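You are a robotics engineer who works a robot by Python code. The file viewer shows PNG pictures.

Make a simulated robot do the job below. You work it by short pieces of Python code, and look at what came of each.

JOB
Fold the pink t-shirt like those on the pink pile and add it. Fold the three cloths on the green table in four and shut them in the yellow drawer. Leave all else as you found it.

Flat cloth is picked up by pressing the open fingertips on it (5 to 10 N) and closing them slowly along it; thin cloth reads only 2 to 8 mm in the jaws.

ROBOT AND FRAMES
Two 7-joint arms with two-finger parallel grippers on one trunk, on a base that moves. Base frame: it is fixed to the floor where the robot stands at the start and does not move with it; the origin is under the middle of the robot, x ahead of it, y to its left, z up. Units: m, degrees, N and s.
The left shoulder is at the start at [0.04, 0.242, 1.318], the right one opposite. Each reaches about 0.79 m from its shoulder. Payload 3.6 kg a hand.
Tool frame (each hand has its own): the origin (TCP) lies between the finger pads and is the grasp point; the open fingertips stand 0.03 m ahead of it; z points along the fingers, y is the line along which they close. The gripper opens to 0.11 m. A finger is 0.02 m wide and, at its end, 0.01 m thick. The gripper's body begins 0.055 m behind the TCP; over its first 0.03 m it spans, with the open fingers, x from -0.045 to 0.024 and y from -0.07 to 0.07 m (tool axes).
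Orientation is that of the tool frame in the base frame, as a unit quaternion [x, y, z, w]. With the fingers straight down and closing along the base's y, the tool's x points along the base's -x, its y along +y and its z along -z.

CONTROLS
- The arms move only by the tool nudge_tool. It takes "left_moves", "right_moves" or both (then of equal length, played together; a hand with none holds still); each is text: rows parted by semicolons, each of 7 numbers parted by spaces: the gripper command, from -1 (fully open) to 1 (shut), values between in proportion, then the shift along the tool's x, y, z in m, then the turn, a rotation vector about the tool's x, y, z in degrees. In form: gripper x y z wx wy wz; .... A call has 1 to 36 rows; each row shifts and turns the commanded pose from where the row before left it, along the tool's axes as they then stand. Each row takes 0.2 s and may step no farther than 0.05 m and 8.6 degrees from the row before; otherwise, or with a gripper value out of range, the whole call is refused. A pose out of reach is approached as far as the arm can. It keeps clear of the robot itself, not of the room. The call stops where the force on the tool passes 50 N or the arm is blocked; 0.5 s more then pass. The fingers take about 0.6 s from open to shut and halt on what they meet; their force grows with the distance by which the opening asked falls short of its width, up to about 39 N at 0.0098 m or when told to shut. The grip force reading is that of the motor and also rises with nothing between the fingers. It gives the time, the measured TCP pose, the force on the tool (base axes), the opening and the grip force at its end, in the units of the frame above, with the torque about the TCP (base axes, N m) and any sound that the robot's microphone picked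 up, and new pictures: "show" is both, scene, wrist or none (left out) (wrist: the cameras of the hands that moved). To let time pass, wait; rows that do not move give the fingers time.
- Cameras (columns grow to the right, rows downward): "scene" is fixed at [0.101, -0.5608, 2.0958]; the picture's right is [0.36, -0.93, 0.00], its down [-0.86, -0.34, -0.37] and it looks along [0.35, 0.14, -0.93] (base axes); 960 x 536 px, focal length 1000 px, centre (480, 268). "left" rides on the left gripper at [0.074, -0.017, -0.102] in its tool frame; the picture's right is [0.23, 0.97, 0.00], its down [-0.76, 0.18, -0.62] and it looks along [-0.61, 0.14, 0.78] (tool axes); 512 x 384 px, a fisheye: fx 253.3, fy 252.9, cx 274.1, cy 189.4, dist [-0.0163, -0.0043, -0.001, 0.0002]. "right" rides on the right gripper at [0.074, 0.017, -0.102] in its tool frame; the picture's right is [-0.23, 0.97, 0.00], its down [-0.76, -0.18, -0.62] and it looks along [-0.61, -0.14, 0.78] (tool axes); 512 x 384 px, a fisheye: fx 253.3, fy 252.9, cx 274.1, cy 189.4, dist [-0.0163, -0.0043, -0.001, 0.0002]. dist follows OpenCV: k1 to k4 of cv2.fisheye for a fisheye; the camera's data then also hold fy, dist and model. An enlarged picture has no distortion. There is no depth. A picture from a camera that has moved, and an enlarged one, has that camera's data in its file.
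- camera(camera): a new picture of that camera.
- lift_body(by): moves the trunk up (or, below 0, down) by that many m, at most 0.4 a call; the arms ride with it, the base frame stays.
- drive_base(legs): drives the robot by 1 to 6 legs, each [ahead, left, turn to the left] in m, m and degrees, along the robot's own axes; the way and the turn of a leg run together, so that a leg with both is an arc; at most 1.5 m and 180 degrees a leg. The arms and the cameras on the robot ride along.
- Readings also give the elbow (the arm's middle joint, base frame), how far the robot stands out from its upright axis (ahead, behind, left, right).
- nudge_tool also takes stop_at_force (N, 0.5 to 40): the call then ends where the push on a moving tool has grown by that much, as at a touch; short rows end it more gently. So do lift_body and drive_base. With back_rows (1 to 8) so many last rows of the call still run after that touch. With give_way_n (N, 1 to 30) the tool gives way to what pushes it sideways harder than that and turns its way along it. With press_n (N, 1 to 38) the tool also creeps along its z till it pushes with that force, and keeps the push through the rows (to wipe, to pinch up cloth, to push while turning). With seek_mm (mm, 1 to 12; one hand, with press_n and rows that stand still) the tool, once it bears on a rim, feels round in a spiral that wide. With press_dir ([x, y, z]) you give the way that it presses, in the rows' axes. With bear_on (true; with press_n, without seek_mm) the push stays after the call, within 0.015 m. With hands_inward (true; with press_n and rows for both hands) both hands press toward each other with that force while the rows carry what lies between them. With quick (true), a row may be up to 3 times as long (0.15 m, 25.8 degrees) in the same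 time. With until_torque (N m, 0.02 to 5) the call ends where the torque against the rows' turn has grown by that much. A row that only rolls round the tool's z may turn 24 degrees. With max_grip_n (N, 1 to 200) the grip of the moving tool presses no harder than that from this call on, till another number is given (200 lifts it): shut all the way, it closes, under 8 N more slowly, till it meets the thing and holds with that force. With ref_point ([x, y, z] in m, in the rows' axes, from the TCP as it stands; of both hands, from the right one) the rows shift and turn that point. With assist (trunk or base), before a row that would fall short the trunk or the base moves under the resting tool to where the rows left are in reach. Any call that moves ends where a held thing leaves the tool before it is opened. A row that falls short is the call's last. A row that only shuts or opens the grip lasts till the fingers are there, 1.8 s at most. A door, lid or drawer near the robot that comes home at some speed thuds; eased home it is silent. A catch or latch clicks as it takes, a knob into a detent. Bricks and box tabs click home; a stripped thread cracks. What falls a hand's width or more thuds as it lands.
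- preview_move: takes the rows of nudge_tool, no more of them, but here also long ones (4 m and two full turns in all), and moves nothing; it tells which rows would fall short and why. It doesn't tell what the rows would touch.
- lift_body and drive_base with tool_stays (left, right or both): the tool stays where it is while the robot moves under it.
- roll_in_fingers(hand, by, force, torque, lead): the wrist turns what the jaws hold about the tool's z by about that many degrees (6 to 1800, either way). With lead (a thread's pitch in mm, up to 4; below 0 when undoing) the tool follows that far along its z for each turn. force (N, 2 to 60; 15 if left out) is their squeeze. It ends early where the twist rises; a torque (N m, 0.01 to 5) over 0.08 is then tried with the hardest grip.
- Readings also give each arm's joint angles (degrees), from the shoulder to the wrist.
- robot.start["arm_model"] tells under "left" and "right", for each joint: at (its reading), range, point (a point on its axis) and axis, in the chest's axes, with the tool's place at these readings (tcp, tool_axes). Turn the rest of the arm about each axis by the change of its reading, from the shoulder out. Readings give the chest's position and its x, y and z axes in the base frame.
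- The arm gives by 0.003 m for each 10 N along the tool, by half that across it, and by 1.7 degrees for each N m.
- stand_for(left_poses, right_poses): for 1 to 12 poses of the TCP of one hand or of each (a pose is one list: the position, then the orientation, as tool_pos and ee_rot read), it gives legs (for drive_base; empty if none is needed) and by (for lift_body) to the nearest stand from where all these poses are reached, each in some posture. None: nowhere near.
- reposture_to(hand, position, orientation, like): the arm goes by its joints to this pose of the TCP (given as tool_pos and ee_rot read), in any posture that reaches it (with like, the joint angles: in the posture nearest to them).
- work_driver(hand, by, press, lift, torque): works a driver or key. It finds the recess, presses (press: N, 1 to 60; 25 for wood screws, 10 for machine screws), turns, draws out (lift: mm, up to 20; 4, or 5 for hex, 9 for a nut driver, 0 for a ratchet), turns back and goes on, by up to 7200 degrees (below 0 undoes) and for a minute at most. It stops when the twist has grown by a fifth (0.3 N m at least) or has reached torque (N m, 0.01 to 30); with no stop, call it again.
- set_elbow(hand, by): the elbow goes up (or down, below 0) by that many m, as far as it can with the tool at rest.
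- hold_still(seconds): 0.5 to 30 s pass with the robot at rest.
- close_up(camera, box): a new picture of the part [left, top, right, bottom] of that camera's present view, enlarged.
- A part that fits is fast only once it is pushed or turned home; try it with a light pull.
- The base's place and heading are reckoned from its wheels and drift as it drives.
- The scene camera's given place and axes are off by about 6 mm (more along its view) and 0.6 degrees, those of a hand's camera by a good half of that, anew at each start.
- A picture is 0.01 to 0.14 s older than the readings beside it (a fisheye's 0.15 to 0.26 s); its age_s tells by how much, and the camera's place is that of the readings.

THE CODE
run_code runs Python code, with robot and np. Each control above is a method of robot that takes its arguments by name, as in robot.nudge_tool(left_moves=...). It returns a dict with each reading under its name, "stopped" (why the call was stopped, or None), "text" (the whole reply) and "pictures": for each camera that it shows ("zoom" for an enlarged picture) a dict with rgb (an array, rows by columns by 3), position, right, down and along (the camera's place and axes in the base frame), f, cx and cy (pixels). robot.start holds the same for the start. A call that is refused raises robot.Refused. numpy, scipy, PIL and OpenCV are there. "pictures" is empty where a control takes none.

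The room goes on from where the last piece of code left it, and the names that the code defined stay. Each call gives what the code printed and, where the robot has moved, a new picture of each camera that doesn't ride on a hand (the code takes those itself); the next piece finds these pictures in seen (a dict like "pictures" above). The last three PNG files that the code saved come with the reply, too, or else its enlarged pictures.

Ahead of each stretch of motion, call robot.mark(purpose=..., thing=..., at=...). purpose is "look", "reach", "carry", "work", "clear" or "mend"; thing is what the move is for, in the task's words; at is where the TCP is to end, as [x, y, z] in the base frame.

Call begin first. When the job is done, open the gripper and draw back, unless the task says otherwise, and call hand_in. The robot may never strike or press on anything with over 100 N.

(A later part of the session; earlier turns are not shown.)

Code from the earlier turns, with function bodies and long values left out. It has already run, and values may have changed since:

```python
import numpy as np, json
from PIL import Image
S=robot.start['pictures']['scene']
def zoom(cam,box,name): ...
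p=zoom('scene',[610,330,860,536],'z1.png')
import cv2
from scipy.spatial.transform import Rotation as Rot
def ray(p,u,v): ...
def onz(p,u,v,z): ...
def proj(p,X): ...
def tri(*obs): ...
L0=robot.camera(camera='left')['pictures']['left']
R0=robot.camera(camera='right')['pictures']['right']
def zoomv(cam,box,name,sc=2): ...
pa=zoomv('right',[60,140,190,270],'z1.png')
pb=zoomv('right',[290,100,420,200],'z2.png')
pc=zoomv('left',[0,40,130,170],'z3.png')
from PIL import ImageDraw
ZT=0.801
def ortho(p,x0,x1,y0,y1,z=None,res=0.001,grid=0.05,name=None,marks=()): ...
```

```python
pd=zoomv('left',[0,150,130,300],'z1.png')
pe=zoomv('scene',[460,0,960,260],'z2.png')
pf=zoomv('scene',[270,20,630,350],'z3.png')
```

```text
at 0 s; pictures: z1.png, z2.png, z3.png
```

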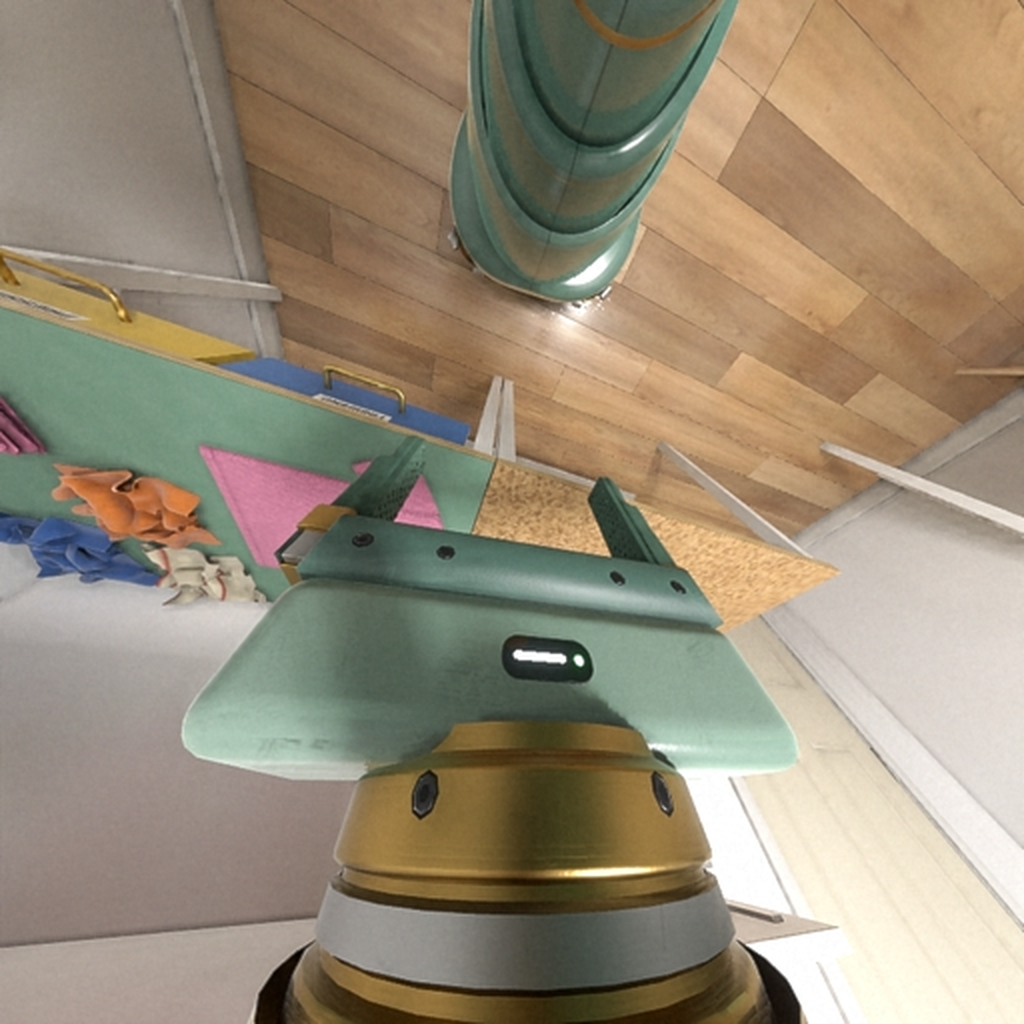

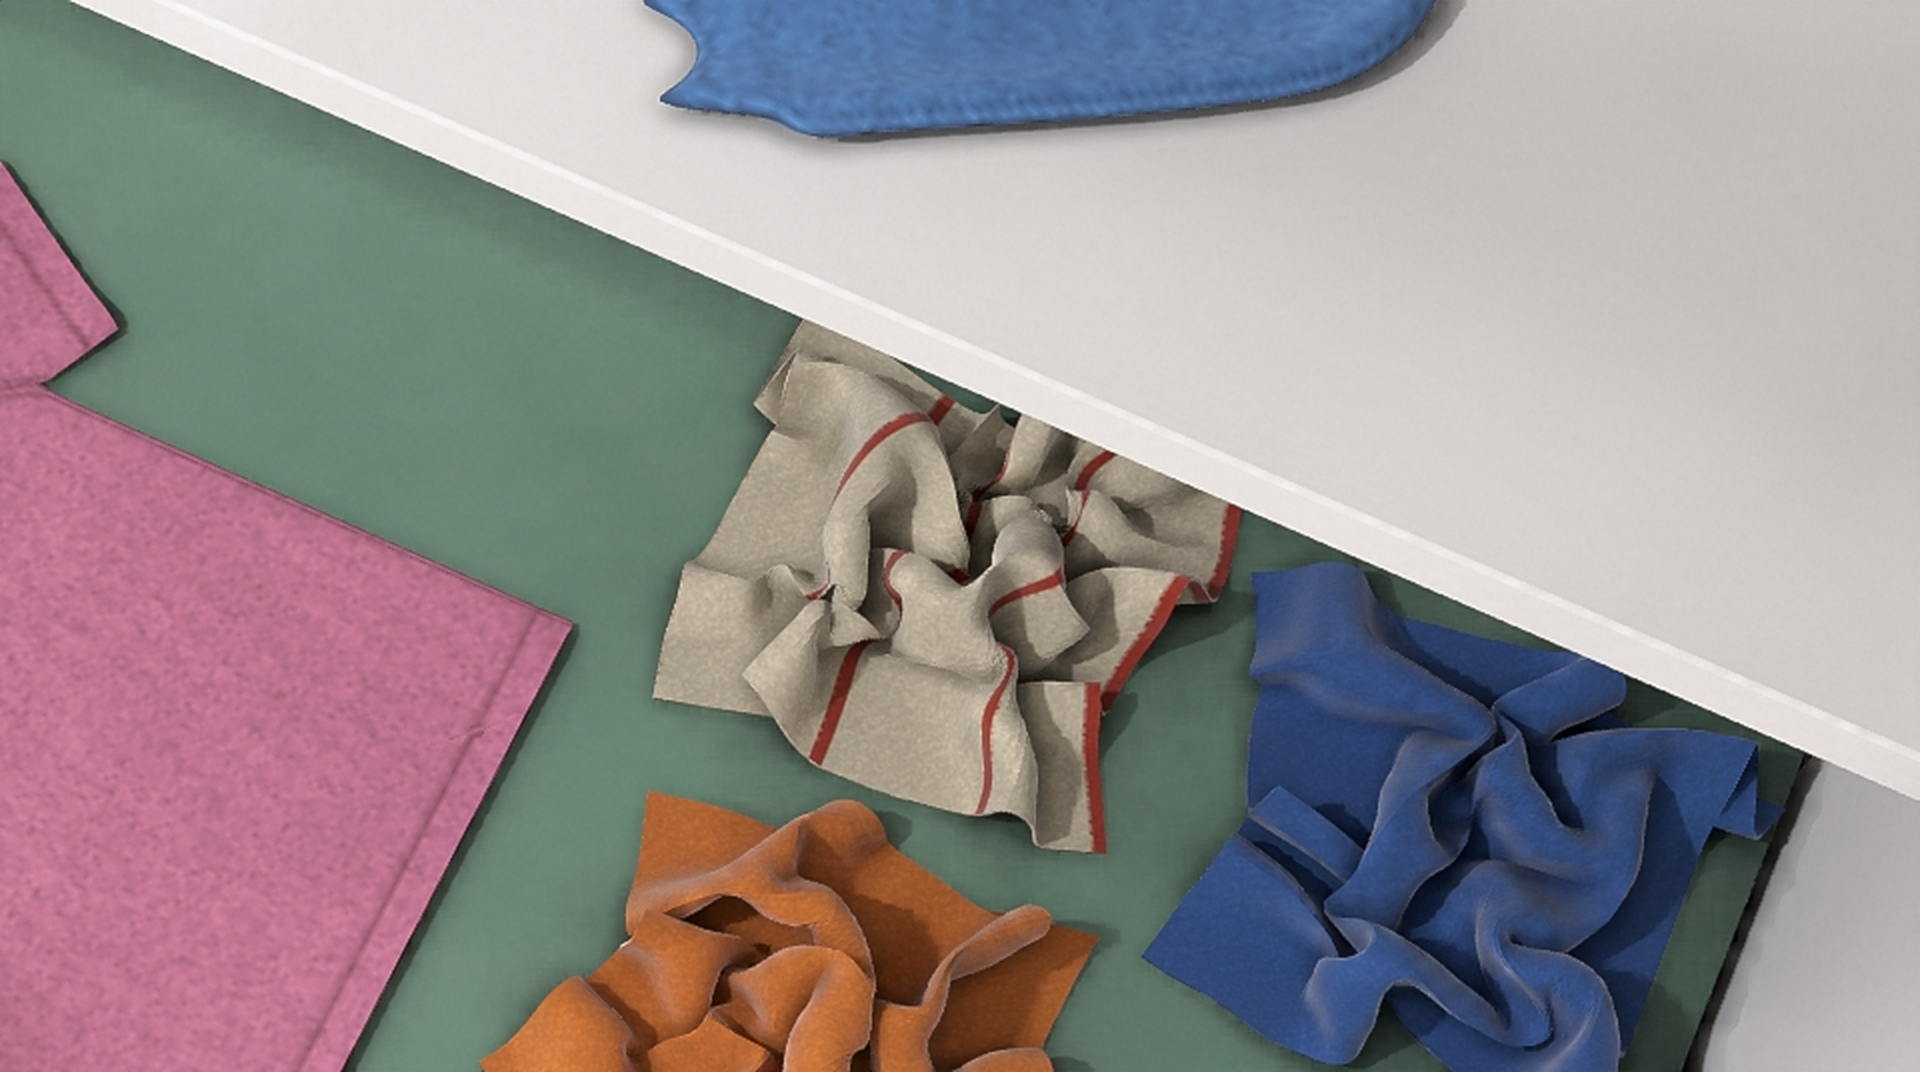

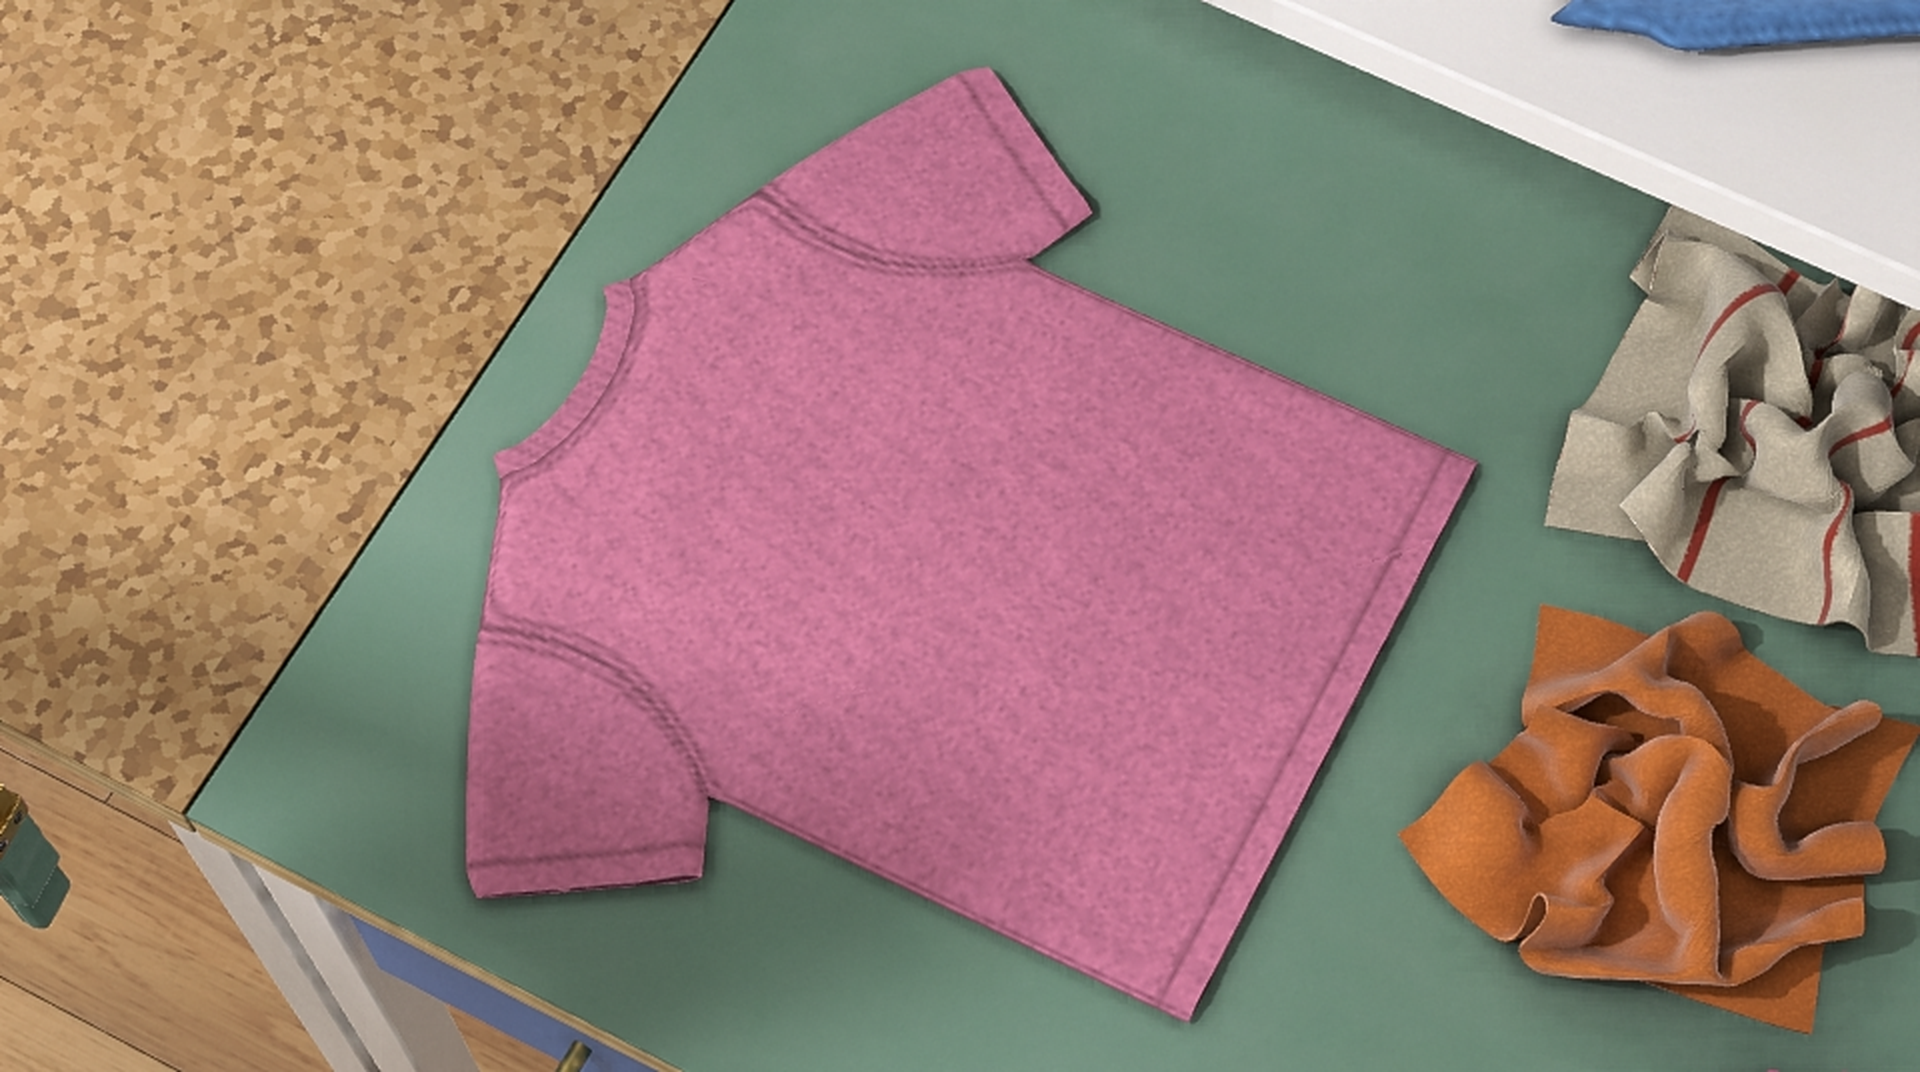

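```python
A=np.radians(-6.2)
U=np.array([np.cos(A),np.sin(A),0]);V=np.array([-np.sin(A),np.cos(A),0]);O=np.array([0.446,-0.024,0])
def T(X): X=np.asarray(X)-O; return np.array([X@U,X@V,X[2]]).round(3)
def Bt(u,v,z): return O+u*U+v*V+np.array([0,0,z])
for uv in [(270,600),(165,590),(30,548),(835,571),(725,630),(497,460)]:
    print(uv,T(onz(pd,uv[0]/2,uv[1]/2,ZT)))
def onu(p,u,v,uu):
    o,d=ray(p,u,v); t=(uu-(o-O)@U)/(d@U); return o+t*d
for uu in (0.58,0.6,0.62):
    print(uu,[T(onu(pd,a/2,b/2,uu)) for a,b in [(0,945),(320,918),(735,900)]])
for z in (1.2,1.3,1.4,1.5):
    print(z,T(onz(S,480,0,z)),T(onz(S,960,208,z)), T(onz(pd,835/2,927/2,z)))
print('right wall',T(onz(S,800,535,ZT)),T(onz(S,932,197,ZT)))
print('front edge',T(onz(S,725,535,ZT)),T(onz(S,211,273,ZT)),T(onz(S,393,0,ZT)))
```

```text
(270, 600) [ 0.592 -0.441  0.801]
(165, 590) [ 0.627 -0.678  0.801]
(30, 548) [ 0.529 -0.865  0.801]
(835, 571) [0.01  0.829 0.801]
(725, 630) [0.318 0.843 0.801]
(497, 460) [0.003 0.005 0.801]
0.58 [array([ 0.58 , -0.411,  1.249]), array([ 0.58 , -0.068,  1.25 ]), array([0.58 , 0.739, 1.271])]
0.6 [array([ 0.6  , -0.421,  1.251]), array([ 0.6  , -0.069,  1.252]), array([0.6  , 0.76 , 1.274])]
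0.62 [array([ 0.62 , -0.431,  1.254]), array([ 0.62 , -0.07 ,  1.255]), array([0.62 , 0.78 , 1.277])]
1.2 [ 0.314 -0.26   1.2  ] [ 0.312 -0.796  1.2  ] [0.075 0.302 1.2  ]
1.3 [ 0.247 -0.295  1.3  ] [ 0.245 -0.771  1.3  ] [0.52  0.912 1.3  ]
1.4 [ 0.18  -0.329  1.4  ] [ 0.179 -0.746  1.4  ] [0.964 1.523 1.4  ]
1.5 [ 0.113 -0.364  1.5  ] [ 0.112 -0.721  1.5  ] [1.409 2.133 1.5  ]
right wall [ 0.043 -0.855  0.801] [ 0.576 -0.856  0.801]
front edge [-0.001 -0.771  0.801] [-0.    -0.001  0.801] [ 0.518 -0.001  0.801]
at 0 s; pictures: none, as the robot has not moved
```

```python
Z=np.array([0,0,1.])
def ori(yaw,lean=(0,0)):
    # yaw: 0 = camera toward the robot (-U), closing along V; lean: (deg toward +U, deg toward +V) of the hand's top
    R=np.stack([-U,V,-Z],1)
    R=Rot.from_rotvec(np.radians(yaw)*Z).as_matrix()@R
    w=np.radians(lean[0])*V-np.radians(lean[1])*U
    return Rot.from_rotvec(w).as_matrix()@R
def pose_tip(u,v,h,yaw,lean=(0,0)):
    R=ori(yaw,lean); return Bt(u,v,ZT+h)-0.03*R[:,2],R
def pl(P): return [*map(float,P[0]),*map(float,Rot.from_matrix(P[1]).as_quat())]
for name,l,r in [
 ('vert far',[pose_tip(.475,-.14,0,-90)],[pose_tip(.395,-.41,0,90)]),
 ('vert far in',[pose_tip(.475,-.14,0,90)],[pose_tip(.395,-.41,0,-90)]),
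 ('tilt30',[pose_tip(.485,-.14,0,0,(-30,0))],[pose_tip(.40,-.40,0,0,(-30,0))]),
 ('tilt45',[pose_tip(.485,-.14,0,0,(-45,0))],[pose_tip(.40,-.40,0,0,(-45,0))]),
 ('near',[pose_tip(.04,-.14,0,-90)],[pose_tip(.13,-.41,0,90)]),
 ('blue',[pose_tip(.39,-.67,0,0)],[pose_tip(.39,-.80,0,0)]),
 ]:
    r_=robot.stand_for(left_poses=[pl(x) for x in l],right_poses=[pl(x) for x in r])
    print(name,r_['text'] if r_ else r_)
# column silhouette distance from the robot's axis
for uv in [(470,40),(468,120),(490,225),(735,10),(685,130),(640,215),(450,190),(565,302)]:
    o,d=ray(pd,uv[0]/2,uv[1]/2); t=-(o[:2]@d[:2])/(d[:2]@d[:2]); X=o+t*d; print(uv,X.round(3),np.hypot(*X[:2]).round(3))
```

```text
vert far legs: [[0.3, -0.3, 0.0], [0.0, 0.0, -15.0]]
by: -0.2
vert far in legs: [[0.3, -0.3, 0.0], [0.0, 0.0, -15.0]]
by: -0.2
tilt30 legs: [[0.225, -0.225, 0.0], [0.0, 0.0, -15.0]]
by: -0.2
tilt45 legs: [[0.15, -0.15, 0.0], [0.0, 0.0, -15.0]]
by: -0.3
near legs: [[0.075, -0.075, 0.0]]
by: -0.2
blue legs: [[0.225, -0.525, 0.0], [0.0, 0.0, -15.0]]
by: -0.2
(470, 40) [ 0.06  -0.134  0.63 ] 0.147
(468, 120) [ 0.081 -0.146  0.547] 0.167
(490, 225) [ 0.085 -0.147  0.082] 0.17
(735, 10) [0.051 0.09  0.751] 0.103
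(685, 130) [0.079 0.107 0.688] 0.133
(640, 215) [0.117 0.118 0.599] 0.166
(450, 190) [ 0.157 -0.156  0.59 ] 0.221
(565, 302) [0.205 0.103 0.238] 0.229
at 0 s; pictures: scene
```

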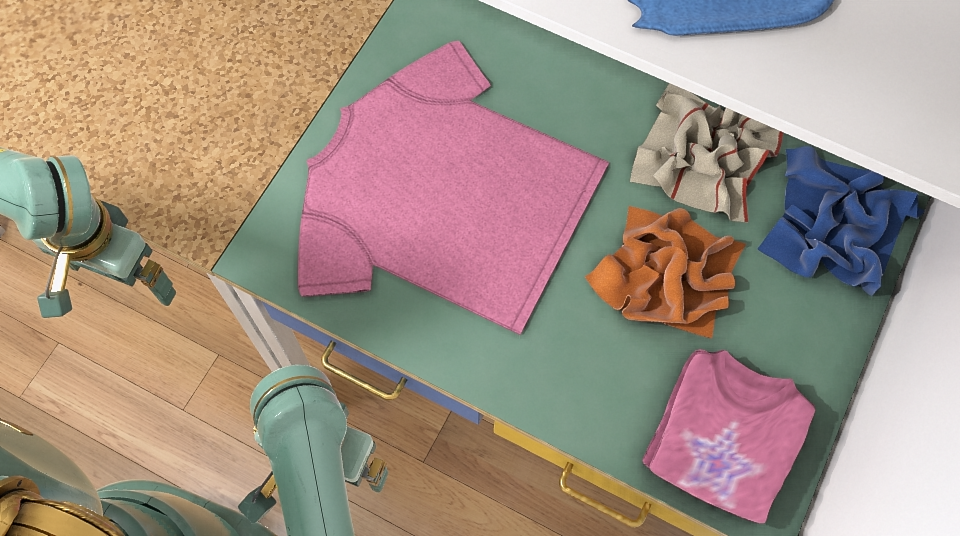

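```python
wl=zoomv('left',[0,0,512,384],'z1.png')
wr=zoomv('right',[0,0,512,384],'z2.png')
print({k:v for k,v in wl.items() if k!='rgb'})
wr2=zoomv('right',[260,0,460,100],'z3.png')
```

```text
{'position': array([ 0.275 , -0.0377,  1.1453]), 'right': array([-2.312e-01,  9.729e-01,  2.000e-04]), 'down': array([0.7561, 0.1796, 0.6293]), 'along': array([ 0.6123,  0.1456, -0.7772]), 'f': 119.4, 'cx': 255.8, 'cy': 255.8, 'age_s': 0.215}
at 0 s; pictures: z1.png, z2.png, z3.png
```

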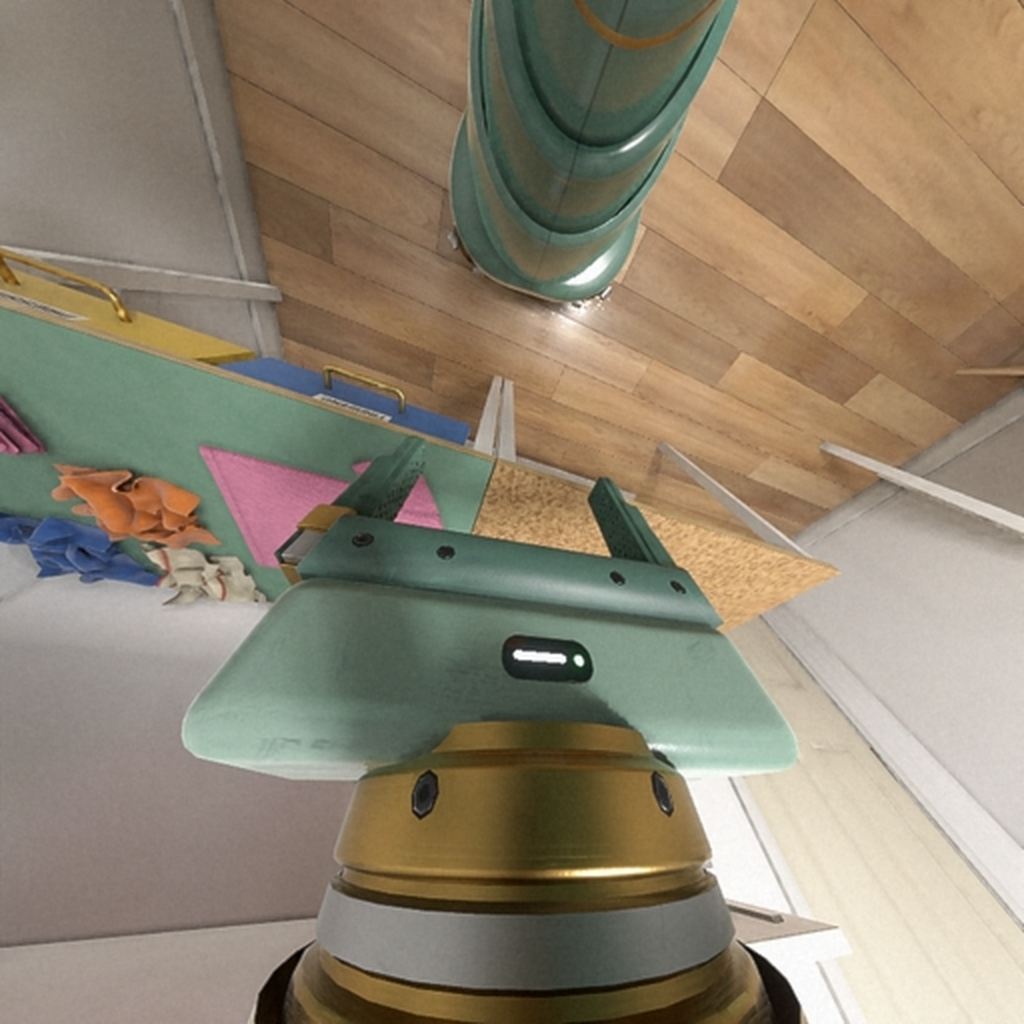

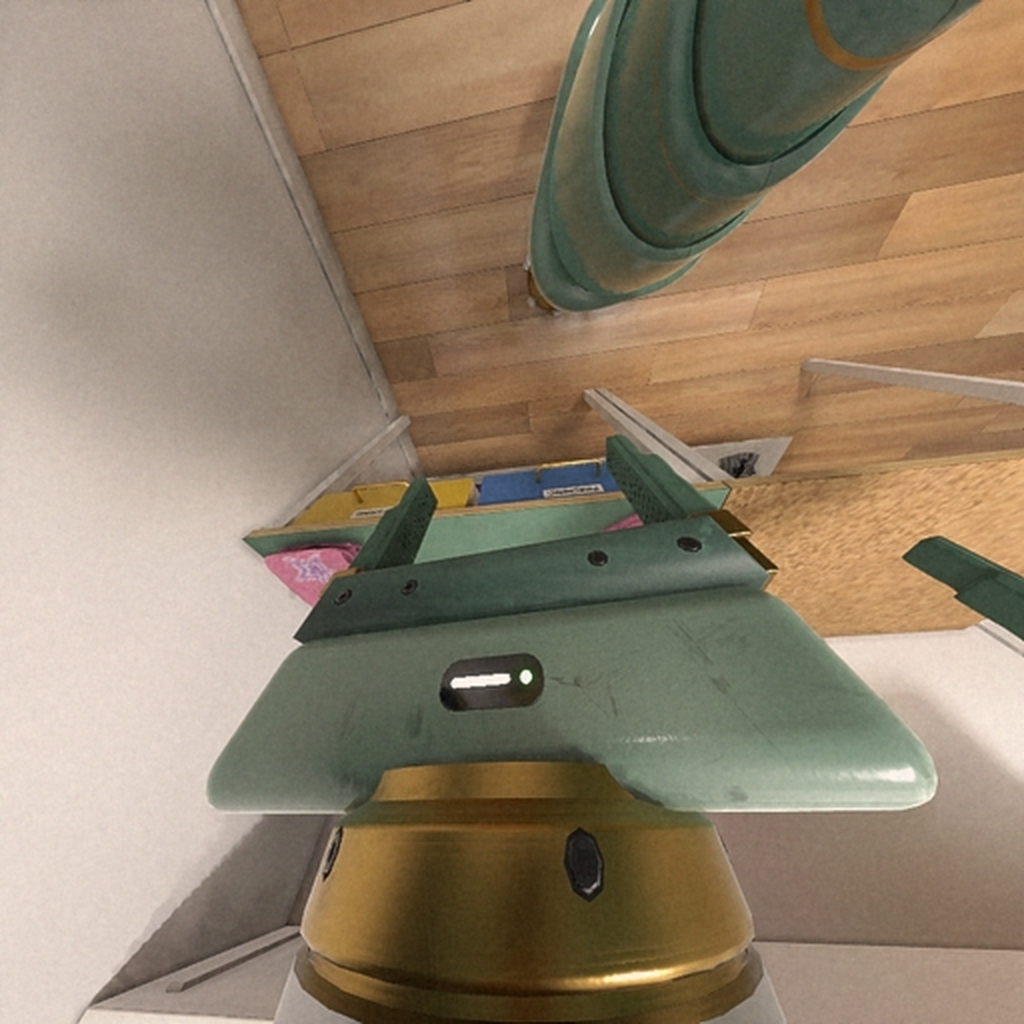

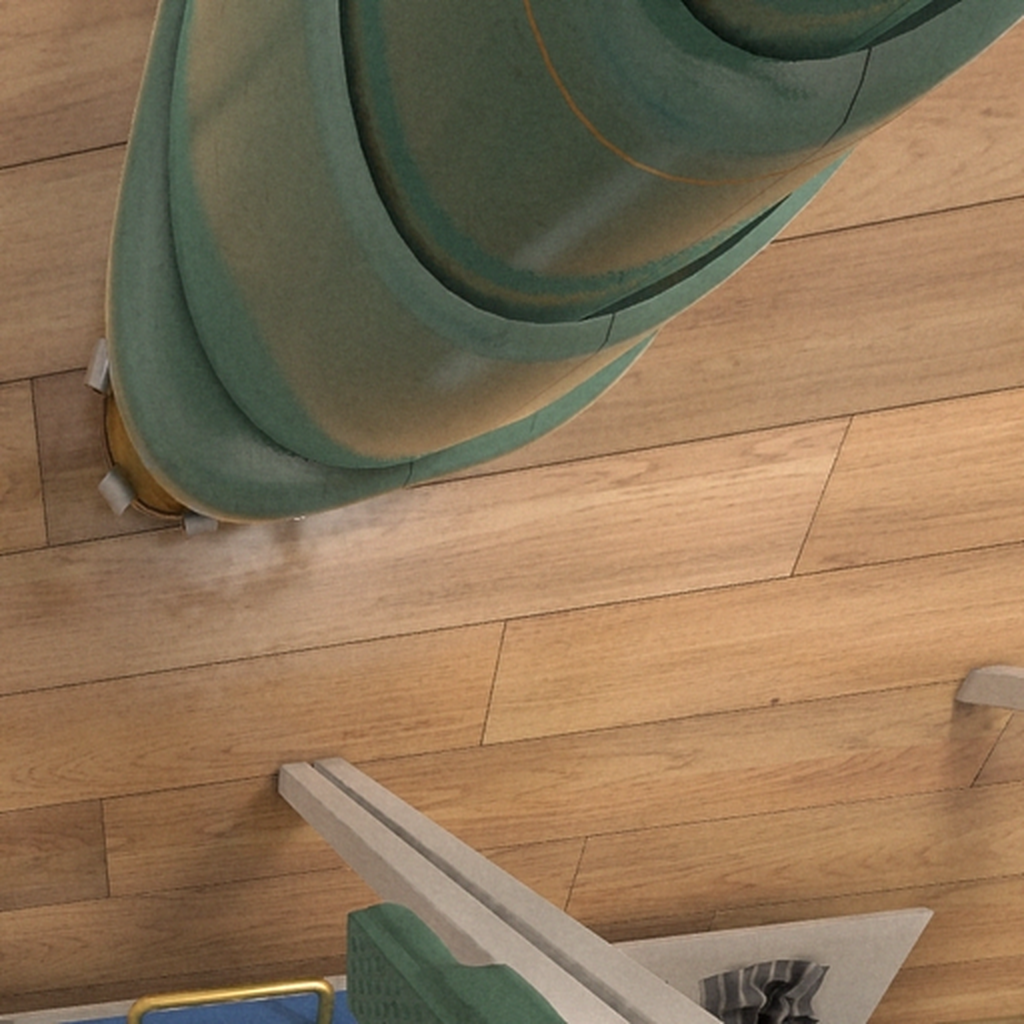

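```python
def ony(p,u,v,y):
    o,d=ray(p,u,v); return o+d*(y-o[1])/d[1]
for uv in [(408,486),(412,464),(603,348),(615,315),(833,135),(870,50)]:
    print(uv,ony(wr2,uv[0]/2,uv[1]/2,0).round(3))
for uv in [(772,163),(820,103),(862,65),(940,0)]:
    print(uv,ony(wr,uv[0]/2,uv[1]/2,0).round(3))
print('leg foot',T(onz(wr2,280/2,795/2,0)), 'under shelf', [T(onz(wr2,931/2,912/2,z)) for z in (0.2,0.3,0.4)],[T(onz(wr2,0/2,1015/2,z)) for z in (0.2,0.3,0.4)])
print('shelf corner',tri((wr2,931/2,912/2),(wl,634/2,497/2)), T(tri((wr2,931/2,912/2),(wl,634/2,497/2))[0]))
def onv(p,u,v,vv):
    o,d=ray(p,u,v); t=(vv-(o-O)@V)/(d@V); return o+t*d
print('shelf front corner at right wall',T(onv(wr,93/2,1004/2,-0.86)), T(onv(wr,300/2,925/2,-0.86)))
print('bracket',T(onv(wr,175/2,988/2,-0.78)))
AM=robot.start['arm_model']
def fk(side,q,full=False):
    m=AM[side];R=np.eye(3);t=np.zeros(3);pts=[]
    for i in range(7):
        p=np.array(m['point'][i]);a=np.array(m['axis'][i]);a=a/np.linalg.norm(a)
        pts.append(R@p+t)
        Ri=Rot.from_rotvec(a*np.radians(q[i]-m['at'][i])).as_matrix()
        t=R@(p-Ri@p)+t;R=R@Ri
    P=R@np.array(m['tcp'])+t;Rt=R@np.array(m['tool_axes']).T
    return (P,Rt,np.array(pts)) if full else (P,Rt)
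for s in ('left','right'):
    P,R_,pts=fk(s,AM[s]['at'],True)
    C=np.array(robot.start['chest axes']).T;c=np.array(robot.start['chest position'])
    print(s,(C@P+c).round(4),(C@R_).round(3), np.linalg.norm(pts[3]-pts[1]),np.linalg.norm(pts[5]-pts[3]))
```

```text
(408, 486) [0.198 0.    0.256]
(412, 464) [0.183 0.    0.262]
(603, 348) [0.153 0.    0.532]
(615, 315) [0.142 0.    0.538]
(833, 135) [0.117 0.    0.666]
(870, 50) [0.1   0.    0.673]
(772, 163) [0.1   0.    0.673]
(820, 103) [0.08  0.    0.714]
(862, 65) [0.075 0.    0.745]
(940, 0) [0.071 0.    0.787]
leg foot [ 0.061 -0.029  0.   ] under shelf [array([0.24 , 0.749, 0.2  ]), array([0.187, 0.633, 0.3  ]), array([0.135, 0.517, 0.4  ])] [array([ 0.25 , -0.443,  0.2  ]), array([ 0.197, -0.429,  0.3  ]), array([ 0.143, -0.416,  0.4  ])]
shelf corner (array([0.7841, 0.7027, 0.1928]), [0.0127, 0.0127]) [0.258 0.759 0.193]
shelf front corner at right wall [ 0.307 -0.86   1.257] [ 0.673 -0.86   1.267]
bracket [ 0.321 -0.78   1.25 ]
left [ 0.3494 -0.0198  1.0436] [[-1.    -0.003  0.006]
 [-0.003  1.     0.003]
 [-0.006  0.003 -1.   ]] 0.31333959213607204 0.28948305649899436
right [ 0.2427 -0.3296  1.0202] [[-1.    -0.007  0.002]
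 [-0.007  1.     0.003]
 [-0.002  0.003 -1.   ]] 0.31335891562232593 0.2894388018217322
at 0 s; pictures: none, as the robot has not moved
```

```python
from scipy.optimize import least_squares
def ik(side,P,R,q0,wreg=0.002):
    rg=np.array(AM[side]['range']);lo=rg[:,0]+2;hi=rg[:,1]-2
    q0=np.clip(q0,lo+.01,hi-.01)
    def f(q):
        p,r=fk(side,q)
        return np.r_[(p-P)*10,Rot.from_matrix(r@R.T).as_rotvec()*2,wreg*np.radians(q-q0)]
    s=least_squares(f,q0,bounds=(lo,hi),x_scale=30,max_nfev=60)
    e=f(s.x);return s.x,np.linalg.norm(e[:3])/10,np.degrees(np.linalg.norm(e[3:6])/2)
C0=np.array(robot.start['chest axes']).T
def chest(u,v,dz,head=-6.2):
    Rz=Rot.from_euler('z',head,degrees=True).as_matrix()
    return Bt(u,v,0)+Rz@np.array([0.018,0,1.3192+dz]),Rz@C0
def follow(side,ch,poses,q0=None,n=4,verbose=True):
    c,C=ch;q=np.array(AM[side]['at']) if q0 is None else np.array(q0)
    p,r=fk(side,q);out=[]
    for P,R in poses:
        Pc=C.T@(P-c);Rc=C.T@R;w=Rot.from_matrix(Rc@r.T).as_rotvec();worst=0
        for k in range(1,n+1):
            q,ep,er=ik(side,p+(Pc-p)*k/n,Rot.from_rotvec(w*k/n).as_matrix()@r,q)
        p,r=Pc,Rc
        pts=fk(side,q,True)[2]
        if verbose:print(side,q.round(0),'err %.3f %.1f'%(ep,er),'elbow',T(C@pts[3]+c),'wrist',T(C@pts[5]+c))
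    return q
for st in [(-.21,-.27,-.15)]:
    ch=chest(*st);print(st)
    follow('left',ch,[pose_tip(.055,-.135,0,-60),pose_tip(.18,-.135,.12,-90,(15,0)),pose_tip(.32,-.135,0,-110,(30,0)),pose_tip(.475,-.14,0,-30,(-30,0)),pose_tip(.2,-.14,0,0,(-45,0))])
    follow('right',ch,[pose_tip(.14,-.41,0,90),pose_tip(.25,-.41,0,90,(30,0)),pose_tip(.39,-.41,0,90),pose_tip(.28,-.41,0,90,(-35,0))])
    print()
    follow('left',ch,[pose_tip(.055,-.135,0,30),pose_tip(.18,-.135,.12,0,(15,0)),pose_tip(.32,-.135,0,-30,(30,0))])
    follow('right',ch,[pose_tip(.14,-.41,0,-90),pose_tip(.25,-.41,0,-90,(30,0)),pose_tip(.39,-.41,0,-90),pose_tip(.28,-.41,0,-90,(-35,0))])
```

```text
(-0.21, -0.27, -0.15)
left [  49.   40.  -78.  133.   96. -123.   69.] err 0.000 0.0 elbow [0.016 0.151 0.993] wrist [ 0.055 -0.135  1.021]
left [  73.   32.  -71.  102.  141. -137.   31.] err 0.000 0.0 elbow [0.095 0.112 1.083] wrist [ 0.237 -0.135  1.134]
left [  73.   -6.  -46.   11.   95. -129.  -49.] err 0.018 4.9 elbow [ 0.124 -0.081  1.083] wrist [ 0.399 -0.129  1.004]
left [ 61.   6. -51.  45.  49. -74.  23.] err 0.000 0.0 elbow [ 0.103 -0.02   1.019] wrist [ 0.365 -0.14   0.992]
left [  10.   25.  -46.  126.   18. -100.   83.] err 0.000 0.0 elbow [-0.12   0.086  0.881] wrist [ 0.044 -0.14   0.957]
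right [ 32.  27. -47. 118. 162. 149.  88.] err 0.000 0.0 elbow [-0.015 -0.635  0.927] wrist [ 0.14  -0.41   1.021]
right [ 58.   7. -46.  49. 162. 162.  49.] err 0.001 0.0 elbow [ 0.096 -0.526  1.007] wrist [ 0.36  -0.41   0.991]
right [ 63.  -4. -22.  35. 160. 113.  68.] err 0.000 0.0 elbow [ 0.11  -0.479  1.035] wrist [ 0.39  -0.41   1.021]
right [ 15.   7. -25. 111. 143. 105.  82.] err 0.000 0.0 elbow [-0.082 -0.535  0.869] wrist [ 0.154 -0.41   0.981]

left [  57.   41.  -87.  133.   94. -114.  159.] err 0.000 0.0 elbow [0.036 0.154 1.021] wrist [ 0.055 -0.135  1.021]
left [  78.   33.  -77.  102.  139. -129.  116.] err 0.000 0.0 elbow [0.098 0.117 1.102] wrist [ 0.237 -0.135  1.134]
left [  74.   -5.  -58.   11.  106. -127.   30.] err 0.018 4.9 elbow [ 0.124 -0.081  1.083] wrist [ 0.399 -0.129  1.004]
right [  6. -21.   0. 122.  84. 162. 170.] err 0.037 15.8 elbow [-0.129 -0.4    0.879] wrist [ 0.125 -0.446  1.01 ]
right [ 60. -21.  47.  44.  55. 162. 170.] err 0.043 15.1 elbow [ 0.089 -0.42   1.022] wrist [ 0.373 -0.463  0.984]
right [ 53. -21.  25.  69.  79. 162. 170.] err 0.091 18.1 elbow [ 0.069 -0.411  0.996] wrist [ 0.345 -0.465  1.067]
right [ 24. -21.  10. 113.  94. 162. 170.] err 0.070 26.2 elbow [-0.04  -0.404  0.905] wrist [ 0.192 -0.481  1.061]
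at 0 s; pictures: none, as the robot has not moved
```

```python
rng=np.random.default_rng(0)
def allsol(side,ch,P,R,n=40):
    c,C=ch;Pc=C.T@(P-c);Rc=C.T@R;rg=np.array(AM[side]['range']);sol=[]
    for i in range(n):
        q,ep,er=ik(side,Pc,Rc,rng.uniform(rg[:,0],rg[:,1]),wreg=1e-4)
        if ep<.001 and er<.3:
            pts=fk(side,q,True)[2];sol.append((q,T(C@pts[3]+c)))
    sol.sort(key=lambda s:(np.sign(s[0][5]),s[1][2]))
    return sol
ch=chest(-.21,-.27,-.1)
for side,v in (('right',-.41),('left',-.13)):
    print(side)
    for q,e in allsol(side,ch,*pose_tip(.22,v,0,0)): print(q.round(0),e)
```

```text
right
[  22.   -2.  -17.   94.   65. -150.   79.] [-0.043 -0.493  0.934]
[  20.  -17.   -1.   94.   40. -145.   57.] [-0.058 -0.417  0.942]
[  27.    9.  -29.   94.   77. -144.   88.] [-0.024 -0.546  0.945]
[  40.   24.  -53.   94.   86. -123.   93.] [ 0.02  -0.618  0.995]
[  45.   27.  -60.   94.   88. -118.   93.] [ 0.032 -0.63   1.012]
[  59.   31.  -79.   94.   92. -102.   93.] [ 0.062 -0.649  1.063]
[  59.   31.  -79.   94.   92. -102.   93.] [ 0.063 -0.649  1.063]
[  60.   32.  -81.   94.   92. -100.   93.] [ 0.065 -0.65   1.069]
[ 67.  32. -90.  94.  94. -93.  93.] [ 0.078 -0.652  1.093]
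[  97.   20. -135.   94.  105.  -54.   87.] [ 0.128 -0.601  1.218]
[ 21. -10.  -9.  94. 112. 149. 128.] [-0.052 -0.455  0.934]
[ 20. -17.  -2.  94. 105. 145. 122.] [-0.058 -0.42   0.941]
[  59.   31.  -80.   94. -150.  101. -149.] [ 0.064 -0.65   1.067]
[  64.   32.  -86.   94. -145.   96. -145.] [ 0.072 -0.651  1.082]
[  67.   32.  -91.   94. -141.   93. -142.] [ 0.079 -0.652  1.095]
[  91.   25. -124.   94. -113.   64. -126.] [ 0.119 -0.623  1.189]
left
[  24.    3.  -22.   94.   71. -148.   84.] [-0.035 -0.021  0.937]
[  20.  -14.   -4.   94.   46. -147.   63.] [-0.056 -0.107  0.938]
[  20.  -15.   -3.   94.   45. -147.   61.] [-0.057 -0.111  0.939]
[  26.    7.  -26.   94.   75. -146.   87.] [-0.029 -0.005  0.941]
[ 66.  32. -90.  94.  94. -93.  93.] [0.078 0.112 1.092]
[  77.   31. -105.   94.   97.  -81.   92.] [0.097 0.107 1.133]
[  89.   26. -122.   94.  101.  -66.   90.] [0.117 0.087 1.182]
[  99.   18. -138.   94.  107.  -51.   85.] [0.13  0.052 1.228]
[ 21. -11.  -8.  94. 111. 149. 127.] [-0.053 -0.089  0.935]
[ 20. -16.  -2.  94. 106. 146. 123.] [-0.058 -0.116  0.94 ]
[ 20. -19.   1.  94. 103. 144. 121.] [-0.059 -0.131  0.945]
[ 28.  10. -30.  94. 145. 143. 156.] [-0.022  0.011  0.946]
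[ 20. -21.   2.  94. 102. 142. 120.] [-0.06  -0.139  0.948]
[ 32.  16. -39.  94. 161. 135. 170.] [-0.005  0.043  0.963]
[  87.   27. -118.   94. -119.   70. -128.] [0.113 0.093 1.172]
[  87.   27. -119.   94. -118.   70. -128.] [0.113 0.092 1.172]
[  88.   27. -121.   94. -116.   67. -127.] [0.116 0.089 1.18 ]
[  99.   18. -138.   94. -100.   51. -121.] [0.13  0.052 1.228]
at 0 s; pictures: none, as the robot has not moved
```

```python
from scipy.interpolate import PchipInterpolator, CubicSpline
from scipy.spatial.transform import RotationSpline
ST=dict(robot.start); GW={'left':0.11,'right':0.11}
def upd(r):
    for k,v in r.items():
        if k not in('pictures',): ST[k]=v
    return r
def cur(s): return np.array(ST[s+'_tool_pos']),Rot.from_quat(ST[s+'_ee_rot']).as_matrix()
def tip(s):
    P,R=cur(s);t=T(P+0.03*R[:,2]);return np.array([t[0],t[1],round(t[2]-ZT,4)])
def gcmd(w): return float(np.clip(1-2*w/0.11,-1,1))
def brief(r=None):
    if r is not None and r.get('stopped'): print('STOPPED',r['stopped'])
    for s in('left','right'):
        print(s,'tip',tip(s),'w',ST[s+'_gripper_width'],'gf',ST[s+'_grip_force'],'F',ST[s+'_ft_force'],'q',ST[s+'_joint angles'],'elb',T(ST[s+'_elbow']))
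    print('t',ST['time_s'],'base',ST['robot x, y, heading'],'chest',ST['chest position'])
def torows(s,tr):
    P,R=cur(s);out=[]
    for p,r,w in tr:
        d=R.T@(p-P);a=np.degrees(Rot.from_matrix(R.T@r).as_rotvec())
        out.append('%.4f %.5f %.5f %.5f %.3f %.3f %.3f'%(gcmd(w),*d,*a));P,R=p,r
    return '; '.join(out)
def curve(s,keys,ts):
    # keys: (P,R,w) after the present pose; the fingertip follows a smooth curve
    P,R=cur(s);K=[(P,R,GW[s])]+list(keys)
    tp=np.array([k[0]+0.03*k[1][:,2] for k in K])
    fp=PchipInterpolator(ts,tp) if len(K)>2 else (lambda t:tp[0]+(tp[1]-tp[0])*t)
    R0_=K[0][1];rv=[np.zeros(3)]
    fw=lambda t:float(np.interp(t,ts,[k[2] for k in K]))
    Rs=Rot.from_matrix(np.array([k[1] for k in K]))
    from scipy.spatial.transform import Slerp
    fr=Slerp(ts,Rs)
    def f(t):
        t=float(np.clip(t,0,1));r=fr(t).as_matrix();return fp(t)-0.03*r[:,2],r,fw(t)
    return f
def plan(left=None,right=None,step=0.03,rstep=7.0,ts=None,nmin=2,ease=True):
    KS={s:k for s,k in(('left',left),('right',right)) if k}
    m=len(next(iter(KS.values())))
    ts_=np.linspace(0,1,m+1) if ts is None else np.array(ts)
    F={s:curve(s,k,ts_ if len(k)==m else np.linspace(0,1,len(k)+1)) for s,k in KS.items()}
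    tt=np.linspace(0,1,201);cost=np.zeros(200)
    for s,f in F.items():
        X=[f(t) for t in tt]
        c=[max(np.linalg.norm(b[0]-a[0])/step,np.degrees(Rot.from_matrix(a[1].T@b[1]).magnitude())/rstep,1e-4) for a,b in zip(X,X[1:])]
        cost=np.maximum(cost,c)
    cs=np.r_[0,np.cumsum(cost)]
    n=max(nmin,int(np.ceil(cs[-1]+(1.0 if ease else 0))))
    wts=np.ones(n)
    if ease and n>=3: wts[0]=wts[-1]=0.5
    tk=np.interp(np.cumsum(wts)/wts.sum()*cs[-1],cs,tt)
    return {s:[f(t) for t in tk] for s,f in F.items()}
def preview(tr):
    r=robot.preview_move(**{s+'_moves':torows(s,t[:36]) for s,t in tr.items()});print(r['text']);return r
def run(tr,**kw):
    n=len(next(iter(tr.values())));r=None
    k=int(np.ceil(n/36));m=int(np.ceil(n/k))
    for i in range(0,n,m):
        r=upd(robot.nudge_tool(**{s+'_moves':torows(s,t[i:i+m]) for s,t in tr.items()},**kw))
        for s,t in tr.items(): GW[s]=t[min(i+m,n)-1][2]
        if r['stopped']: print('STOPPED',r['stopped']);break
    return r
def K(u,v,h,yaw,lean=(0,0),w=0): return (*pose_tip(u,v,h,yaw,lean),w)
ch=chest(-.21,-.27,-.13)
qr=follow('right',ch,[pose_tip(.135,-.41,.09,90),pose_tip(.135,-.41,0,90),pose_tip(.19,-.41,0.04,90,(15,0)),pose_tip(.23,-.41,0.01,90,(30,0)),pose_tip(.395,-.41,0,90),pose_tip(.30,-.41,0.01,90,(-30,0))],q0=[45,27,-60,94,88,-118,10])
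ql=follow('left',ch,[pose_tip(.055,-.145,.09,30,(-20,0)),pose_tip(.055,-.145,0,30,(-20,0)),pose_tip(.18,-.145,.11,0,(0,0)),pose_tip(.30,-.145,0.01,-30,(20,0)),pose_tip(.475,-.145,0,-30,(-25,0)),pose_tip(.22,-.145,0.02,10,(-40,0))])
```

```text
right [  60.   38.  -69.  124.  115. -130.   36.] err 0.000 0.0 elbow [ 0.054 -0.682  1.054] wrist [ 0.135 -0.41   1.111]
right [  45.   36.  -67.  117.   95. -122.   22.] err 0.000 0.0 elbow [ 0.015 -0.672  0.996] wrist [ 0.135 -0.41   1.021]
right [  59.   29.  -68.   94.  121. -130.   17.] err 0.000 0.0 elbow [ 0.071 -0.639  1.039] wrist [ 0.247 -0.41   1.053]
right [  63.   15.  -68.   57.  131. -139.    3.] err 0.000 0.0 elbow [ 0.1   -0.566  1.043] wrist [ 0.34  -0.41   1.001]
right [ 73.  -0. -68.  22.  91. -94. -41.] err 0.000 0.0 elbow [ 0.124 -0.484  1.09 ] wrist [ 0.395 -0.41   1.021]
right [ 53.  33. -74. 103.  57. -93.   5.] err 0.000 0.0 elbow [ 0.045 -0.66   1.018] wrist [ 0.19  -0.41   1.002]
left [  83.   36. -104.  142.   90. -106.  170.] err 0.028 7.5 elbow [0.091 0.132 1.134] wrist [ 0.028 -0.148  1.094]
left [  14.   32.  -61.  139.   58. -136.  148.] err 0.000 0.0 elbow [-0.108  0.116  0.918] wrist [-0.02  -0.145  1.008]
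left [  56.   29.  -57.  114.  125. -149.  132.] err 0.000 0.0 elbow [0.065 0.1   1.029] wrist [ 0.18  -0.145  1.131]
left [  60.   -2.  -31.   39.   87. -142.   48.] err 0.000 0.0 elbow [ 0.101 -0.055  1.038] wrist [ 0.375 -0.145  1.018]
left [ 66.  -2. -49.  27.  50. -69.  14.] err 0.000 0.0 elbow [ 0.113 -0.058  1.062] wrist [ 0.382 -0.145  1.   ]
left [  10.   17.  -38.  122.   24. -104.   84.] err 0.000 0.0 elbow [-0.115  0.045  0.889] wrist [ 0.079 -0.145  0.99 ]
at 0 s; pictures: none, as the robot has not moved
```

```python
def rel_pose(x,y,z,yaw):
    R=Rot.from_euler('z',yaw,degrees=True).as_matrix()@np.diag([-1.,1,-1]);return np.array([x,y,z]),R
robot.mark(purpose='reach',thing='pink t-shirt',at=[0.30,0.125,1.045])
tr=plan(left=[(*rel_pose(0.30,0.125,1.045,22),0.035)],step=0.04)
r=run(tr);brief(r)
P,R=rel_pose(0.378,-0.14,1.045,90)
robot.mark(purpose='reach',thing='pink t-shirt',at=P.tolist())
r=upd(robot.reposture_to(hand='right',position=P.tolist(),orientation=Rot.from_matrix(R).as_quat().tolist(),like=[55,35,-69,115,105,-122,25]));brief(r)
r=upd(robot.lift_body(by=-0.13));print(r['text'])
wl=zoomv('left',[0,0,512,384],'z1.png')
wr=zoomv('right',[0,0,512,384],'z2.png')
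```

```text
left tip [-0.161  0.132  0.214] w 0.035 gf 0.0 F [0.3, -0.1, -0.1] q [69.6, 38.5, -84.0, 132.6, 109.8, -117.8, 153.8] elb [-0.211  0.417  1.216]
right tip [-0.168 -0.326  0.189] w 0.11 gf 0.1 F [0.1, 0.1, 0.1] q [-11.4, 42.3, 7.5, 143.1, 156.1, 164.2, 138.3] elb [-0.386 -0.476  1.09 ]
t 1.5 base [0.0027, 0.0, 0.1] chest [0.0203, -0.0004, 1.3187]
left tip [-0.161  0.132  0.214] w 0.035 gf 0.0 F [-0.1, -0.1, -0.2] q [69.6, 38.4, -84.0, 132.4, 109.9, -117.8, 153.7] elb [-0.21   0.417  1.216]
right tip [-0.055 -0.122  0.214] w 0.11 gf 0.1 F [0.1, 0.1, -0.1] q [60.6, 36.3, -68.1, 117.2, 113.1, -128.1, 29.3] elb [-0.133 -0.398  1.184]
t 7.5 base [0.0027, 0.0, 0.1] chest [0.0202, 0.0, 1.3193]
time_s: 9.6
left_tool_pos: [0.3004, 0.125, 0.9156]
left_ee_rot: [-0.19, 0.982, -0.001, -0.002]
left_ft_force: [-0.1, -0.1, -0.2]
left_torque: [0.01, -0.01, 0.0]
left_gripper_width: 0.035
left_grip_force: 0.1
left_joint angles: [97.9, 36.2, -109.1, 138.2, 102.7, -92.3, 153.1]
left_elbow: [0.3398, 0.4041, 1.176]
right_tool_pos: [0.3779, -0.1403, 0.9156]
right_ee_rot: [0.709, -0.705, -0.001, 0.0]
right_ft_force: [-0.1, 0.0, 0.0]
right_torque: [0.0, 0.0, -0.01]
right_gripper_width: 0.11
right_grip_force: 0.0
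right_joint angles: [85.5, 40.7, -92.3, 124.2, 109.0, -104.8, 26.8]
right_elbow: [0.3211, -0.423, 1.1291]
trunk travel left (down, up): [-0.303, 0.46]
robot x, y, heading: [0.0026, 0.0, 0.1]
stands out: [0.45, 0.27, 0.47, 0.48]
chest position: [0.0519, -0.0, 1.19]
chest axes: [[0.9895, 0.0, -0.1444], [0.0, 1.0, 0.0], [0.1444, 0.0, 0.9895]]
at 10 s; pictures: scene, z1.png, z2.png
```

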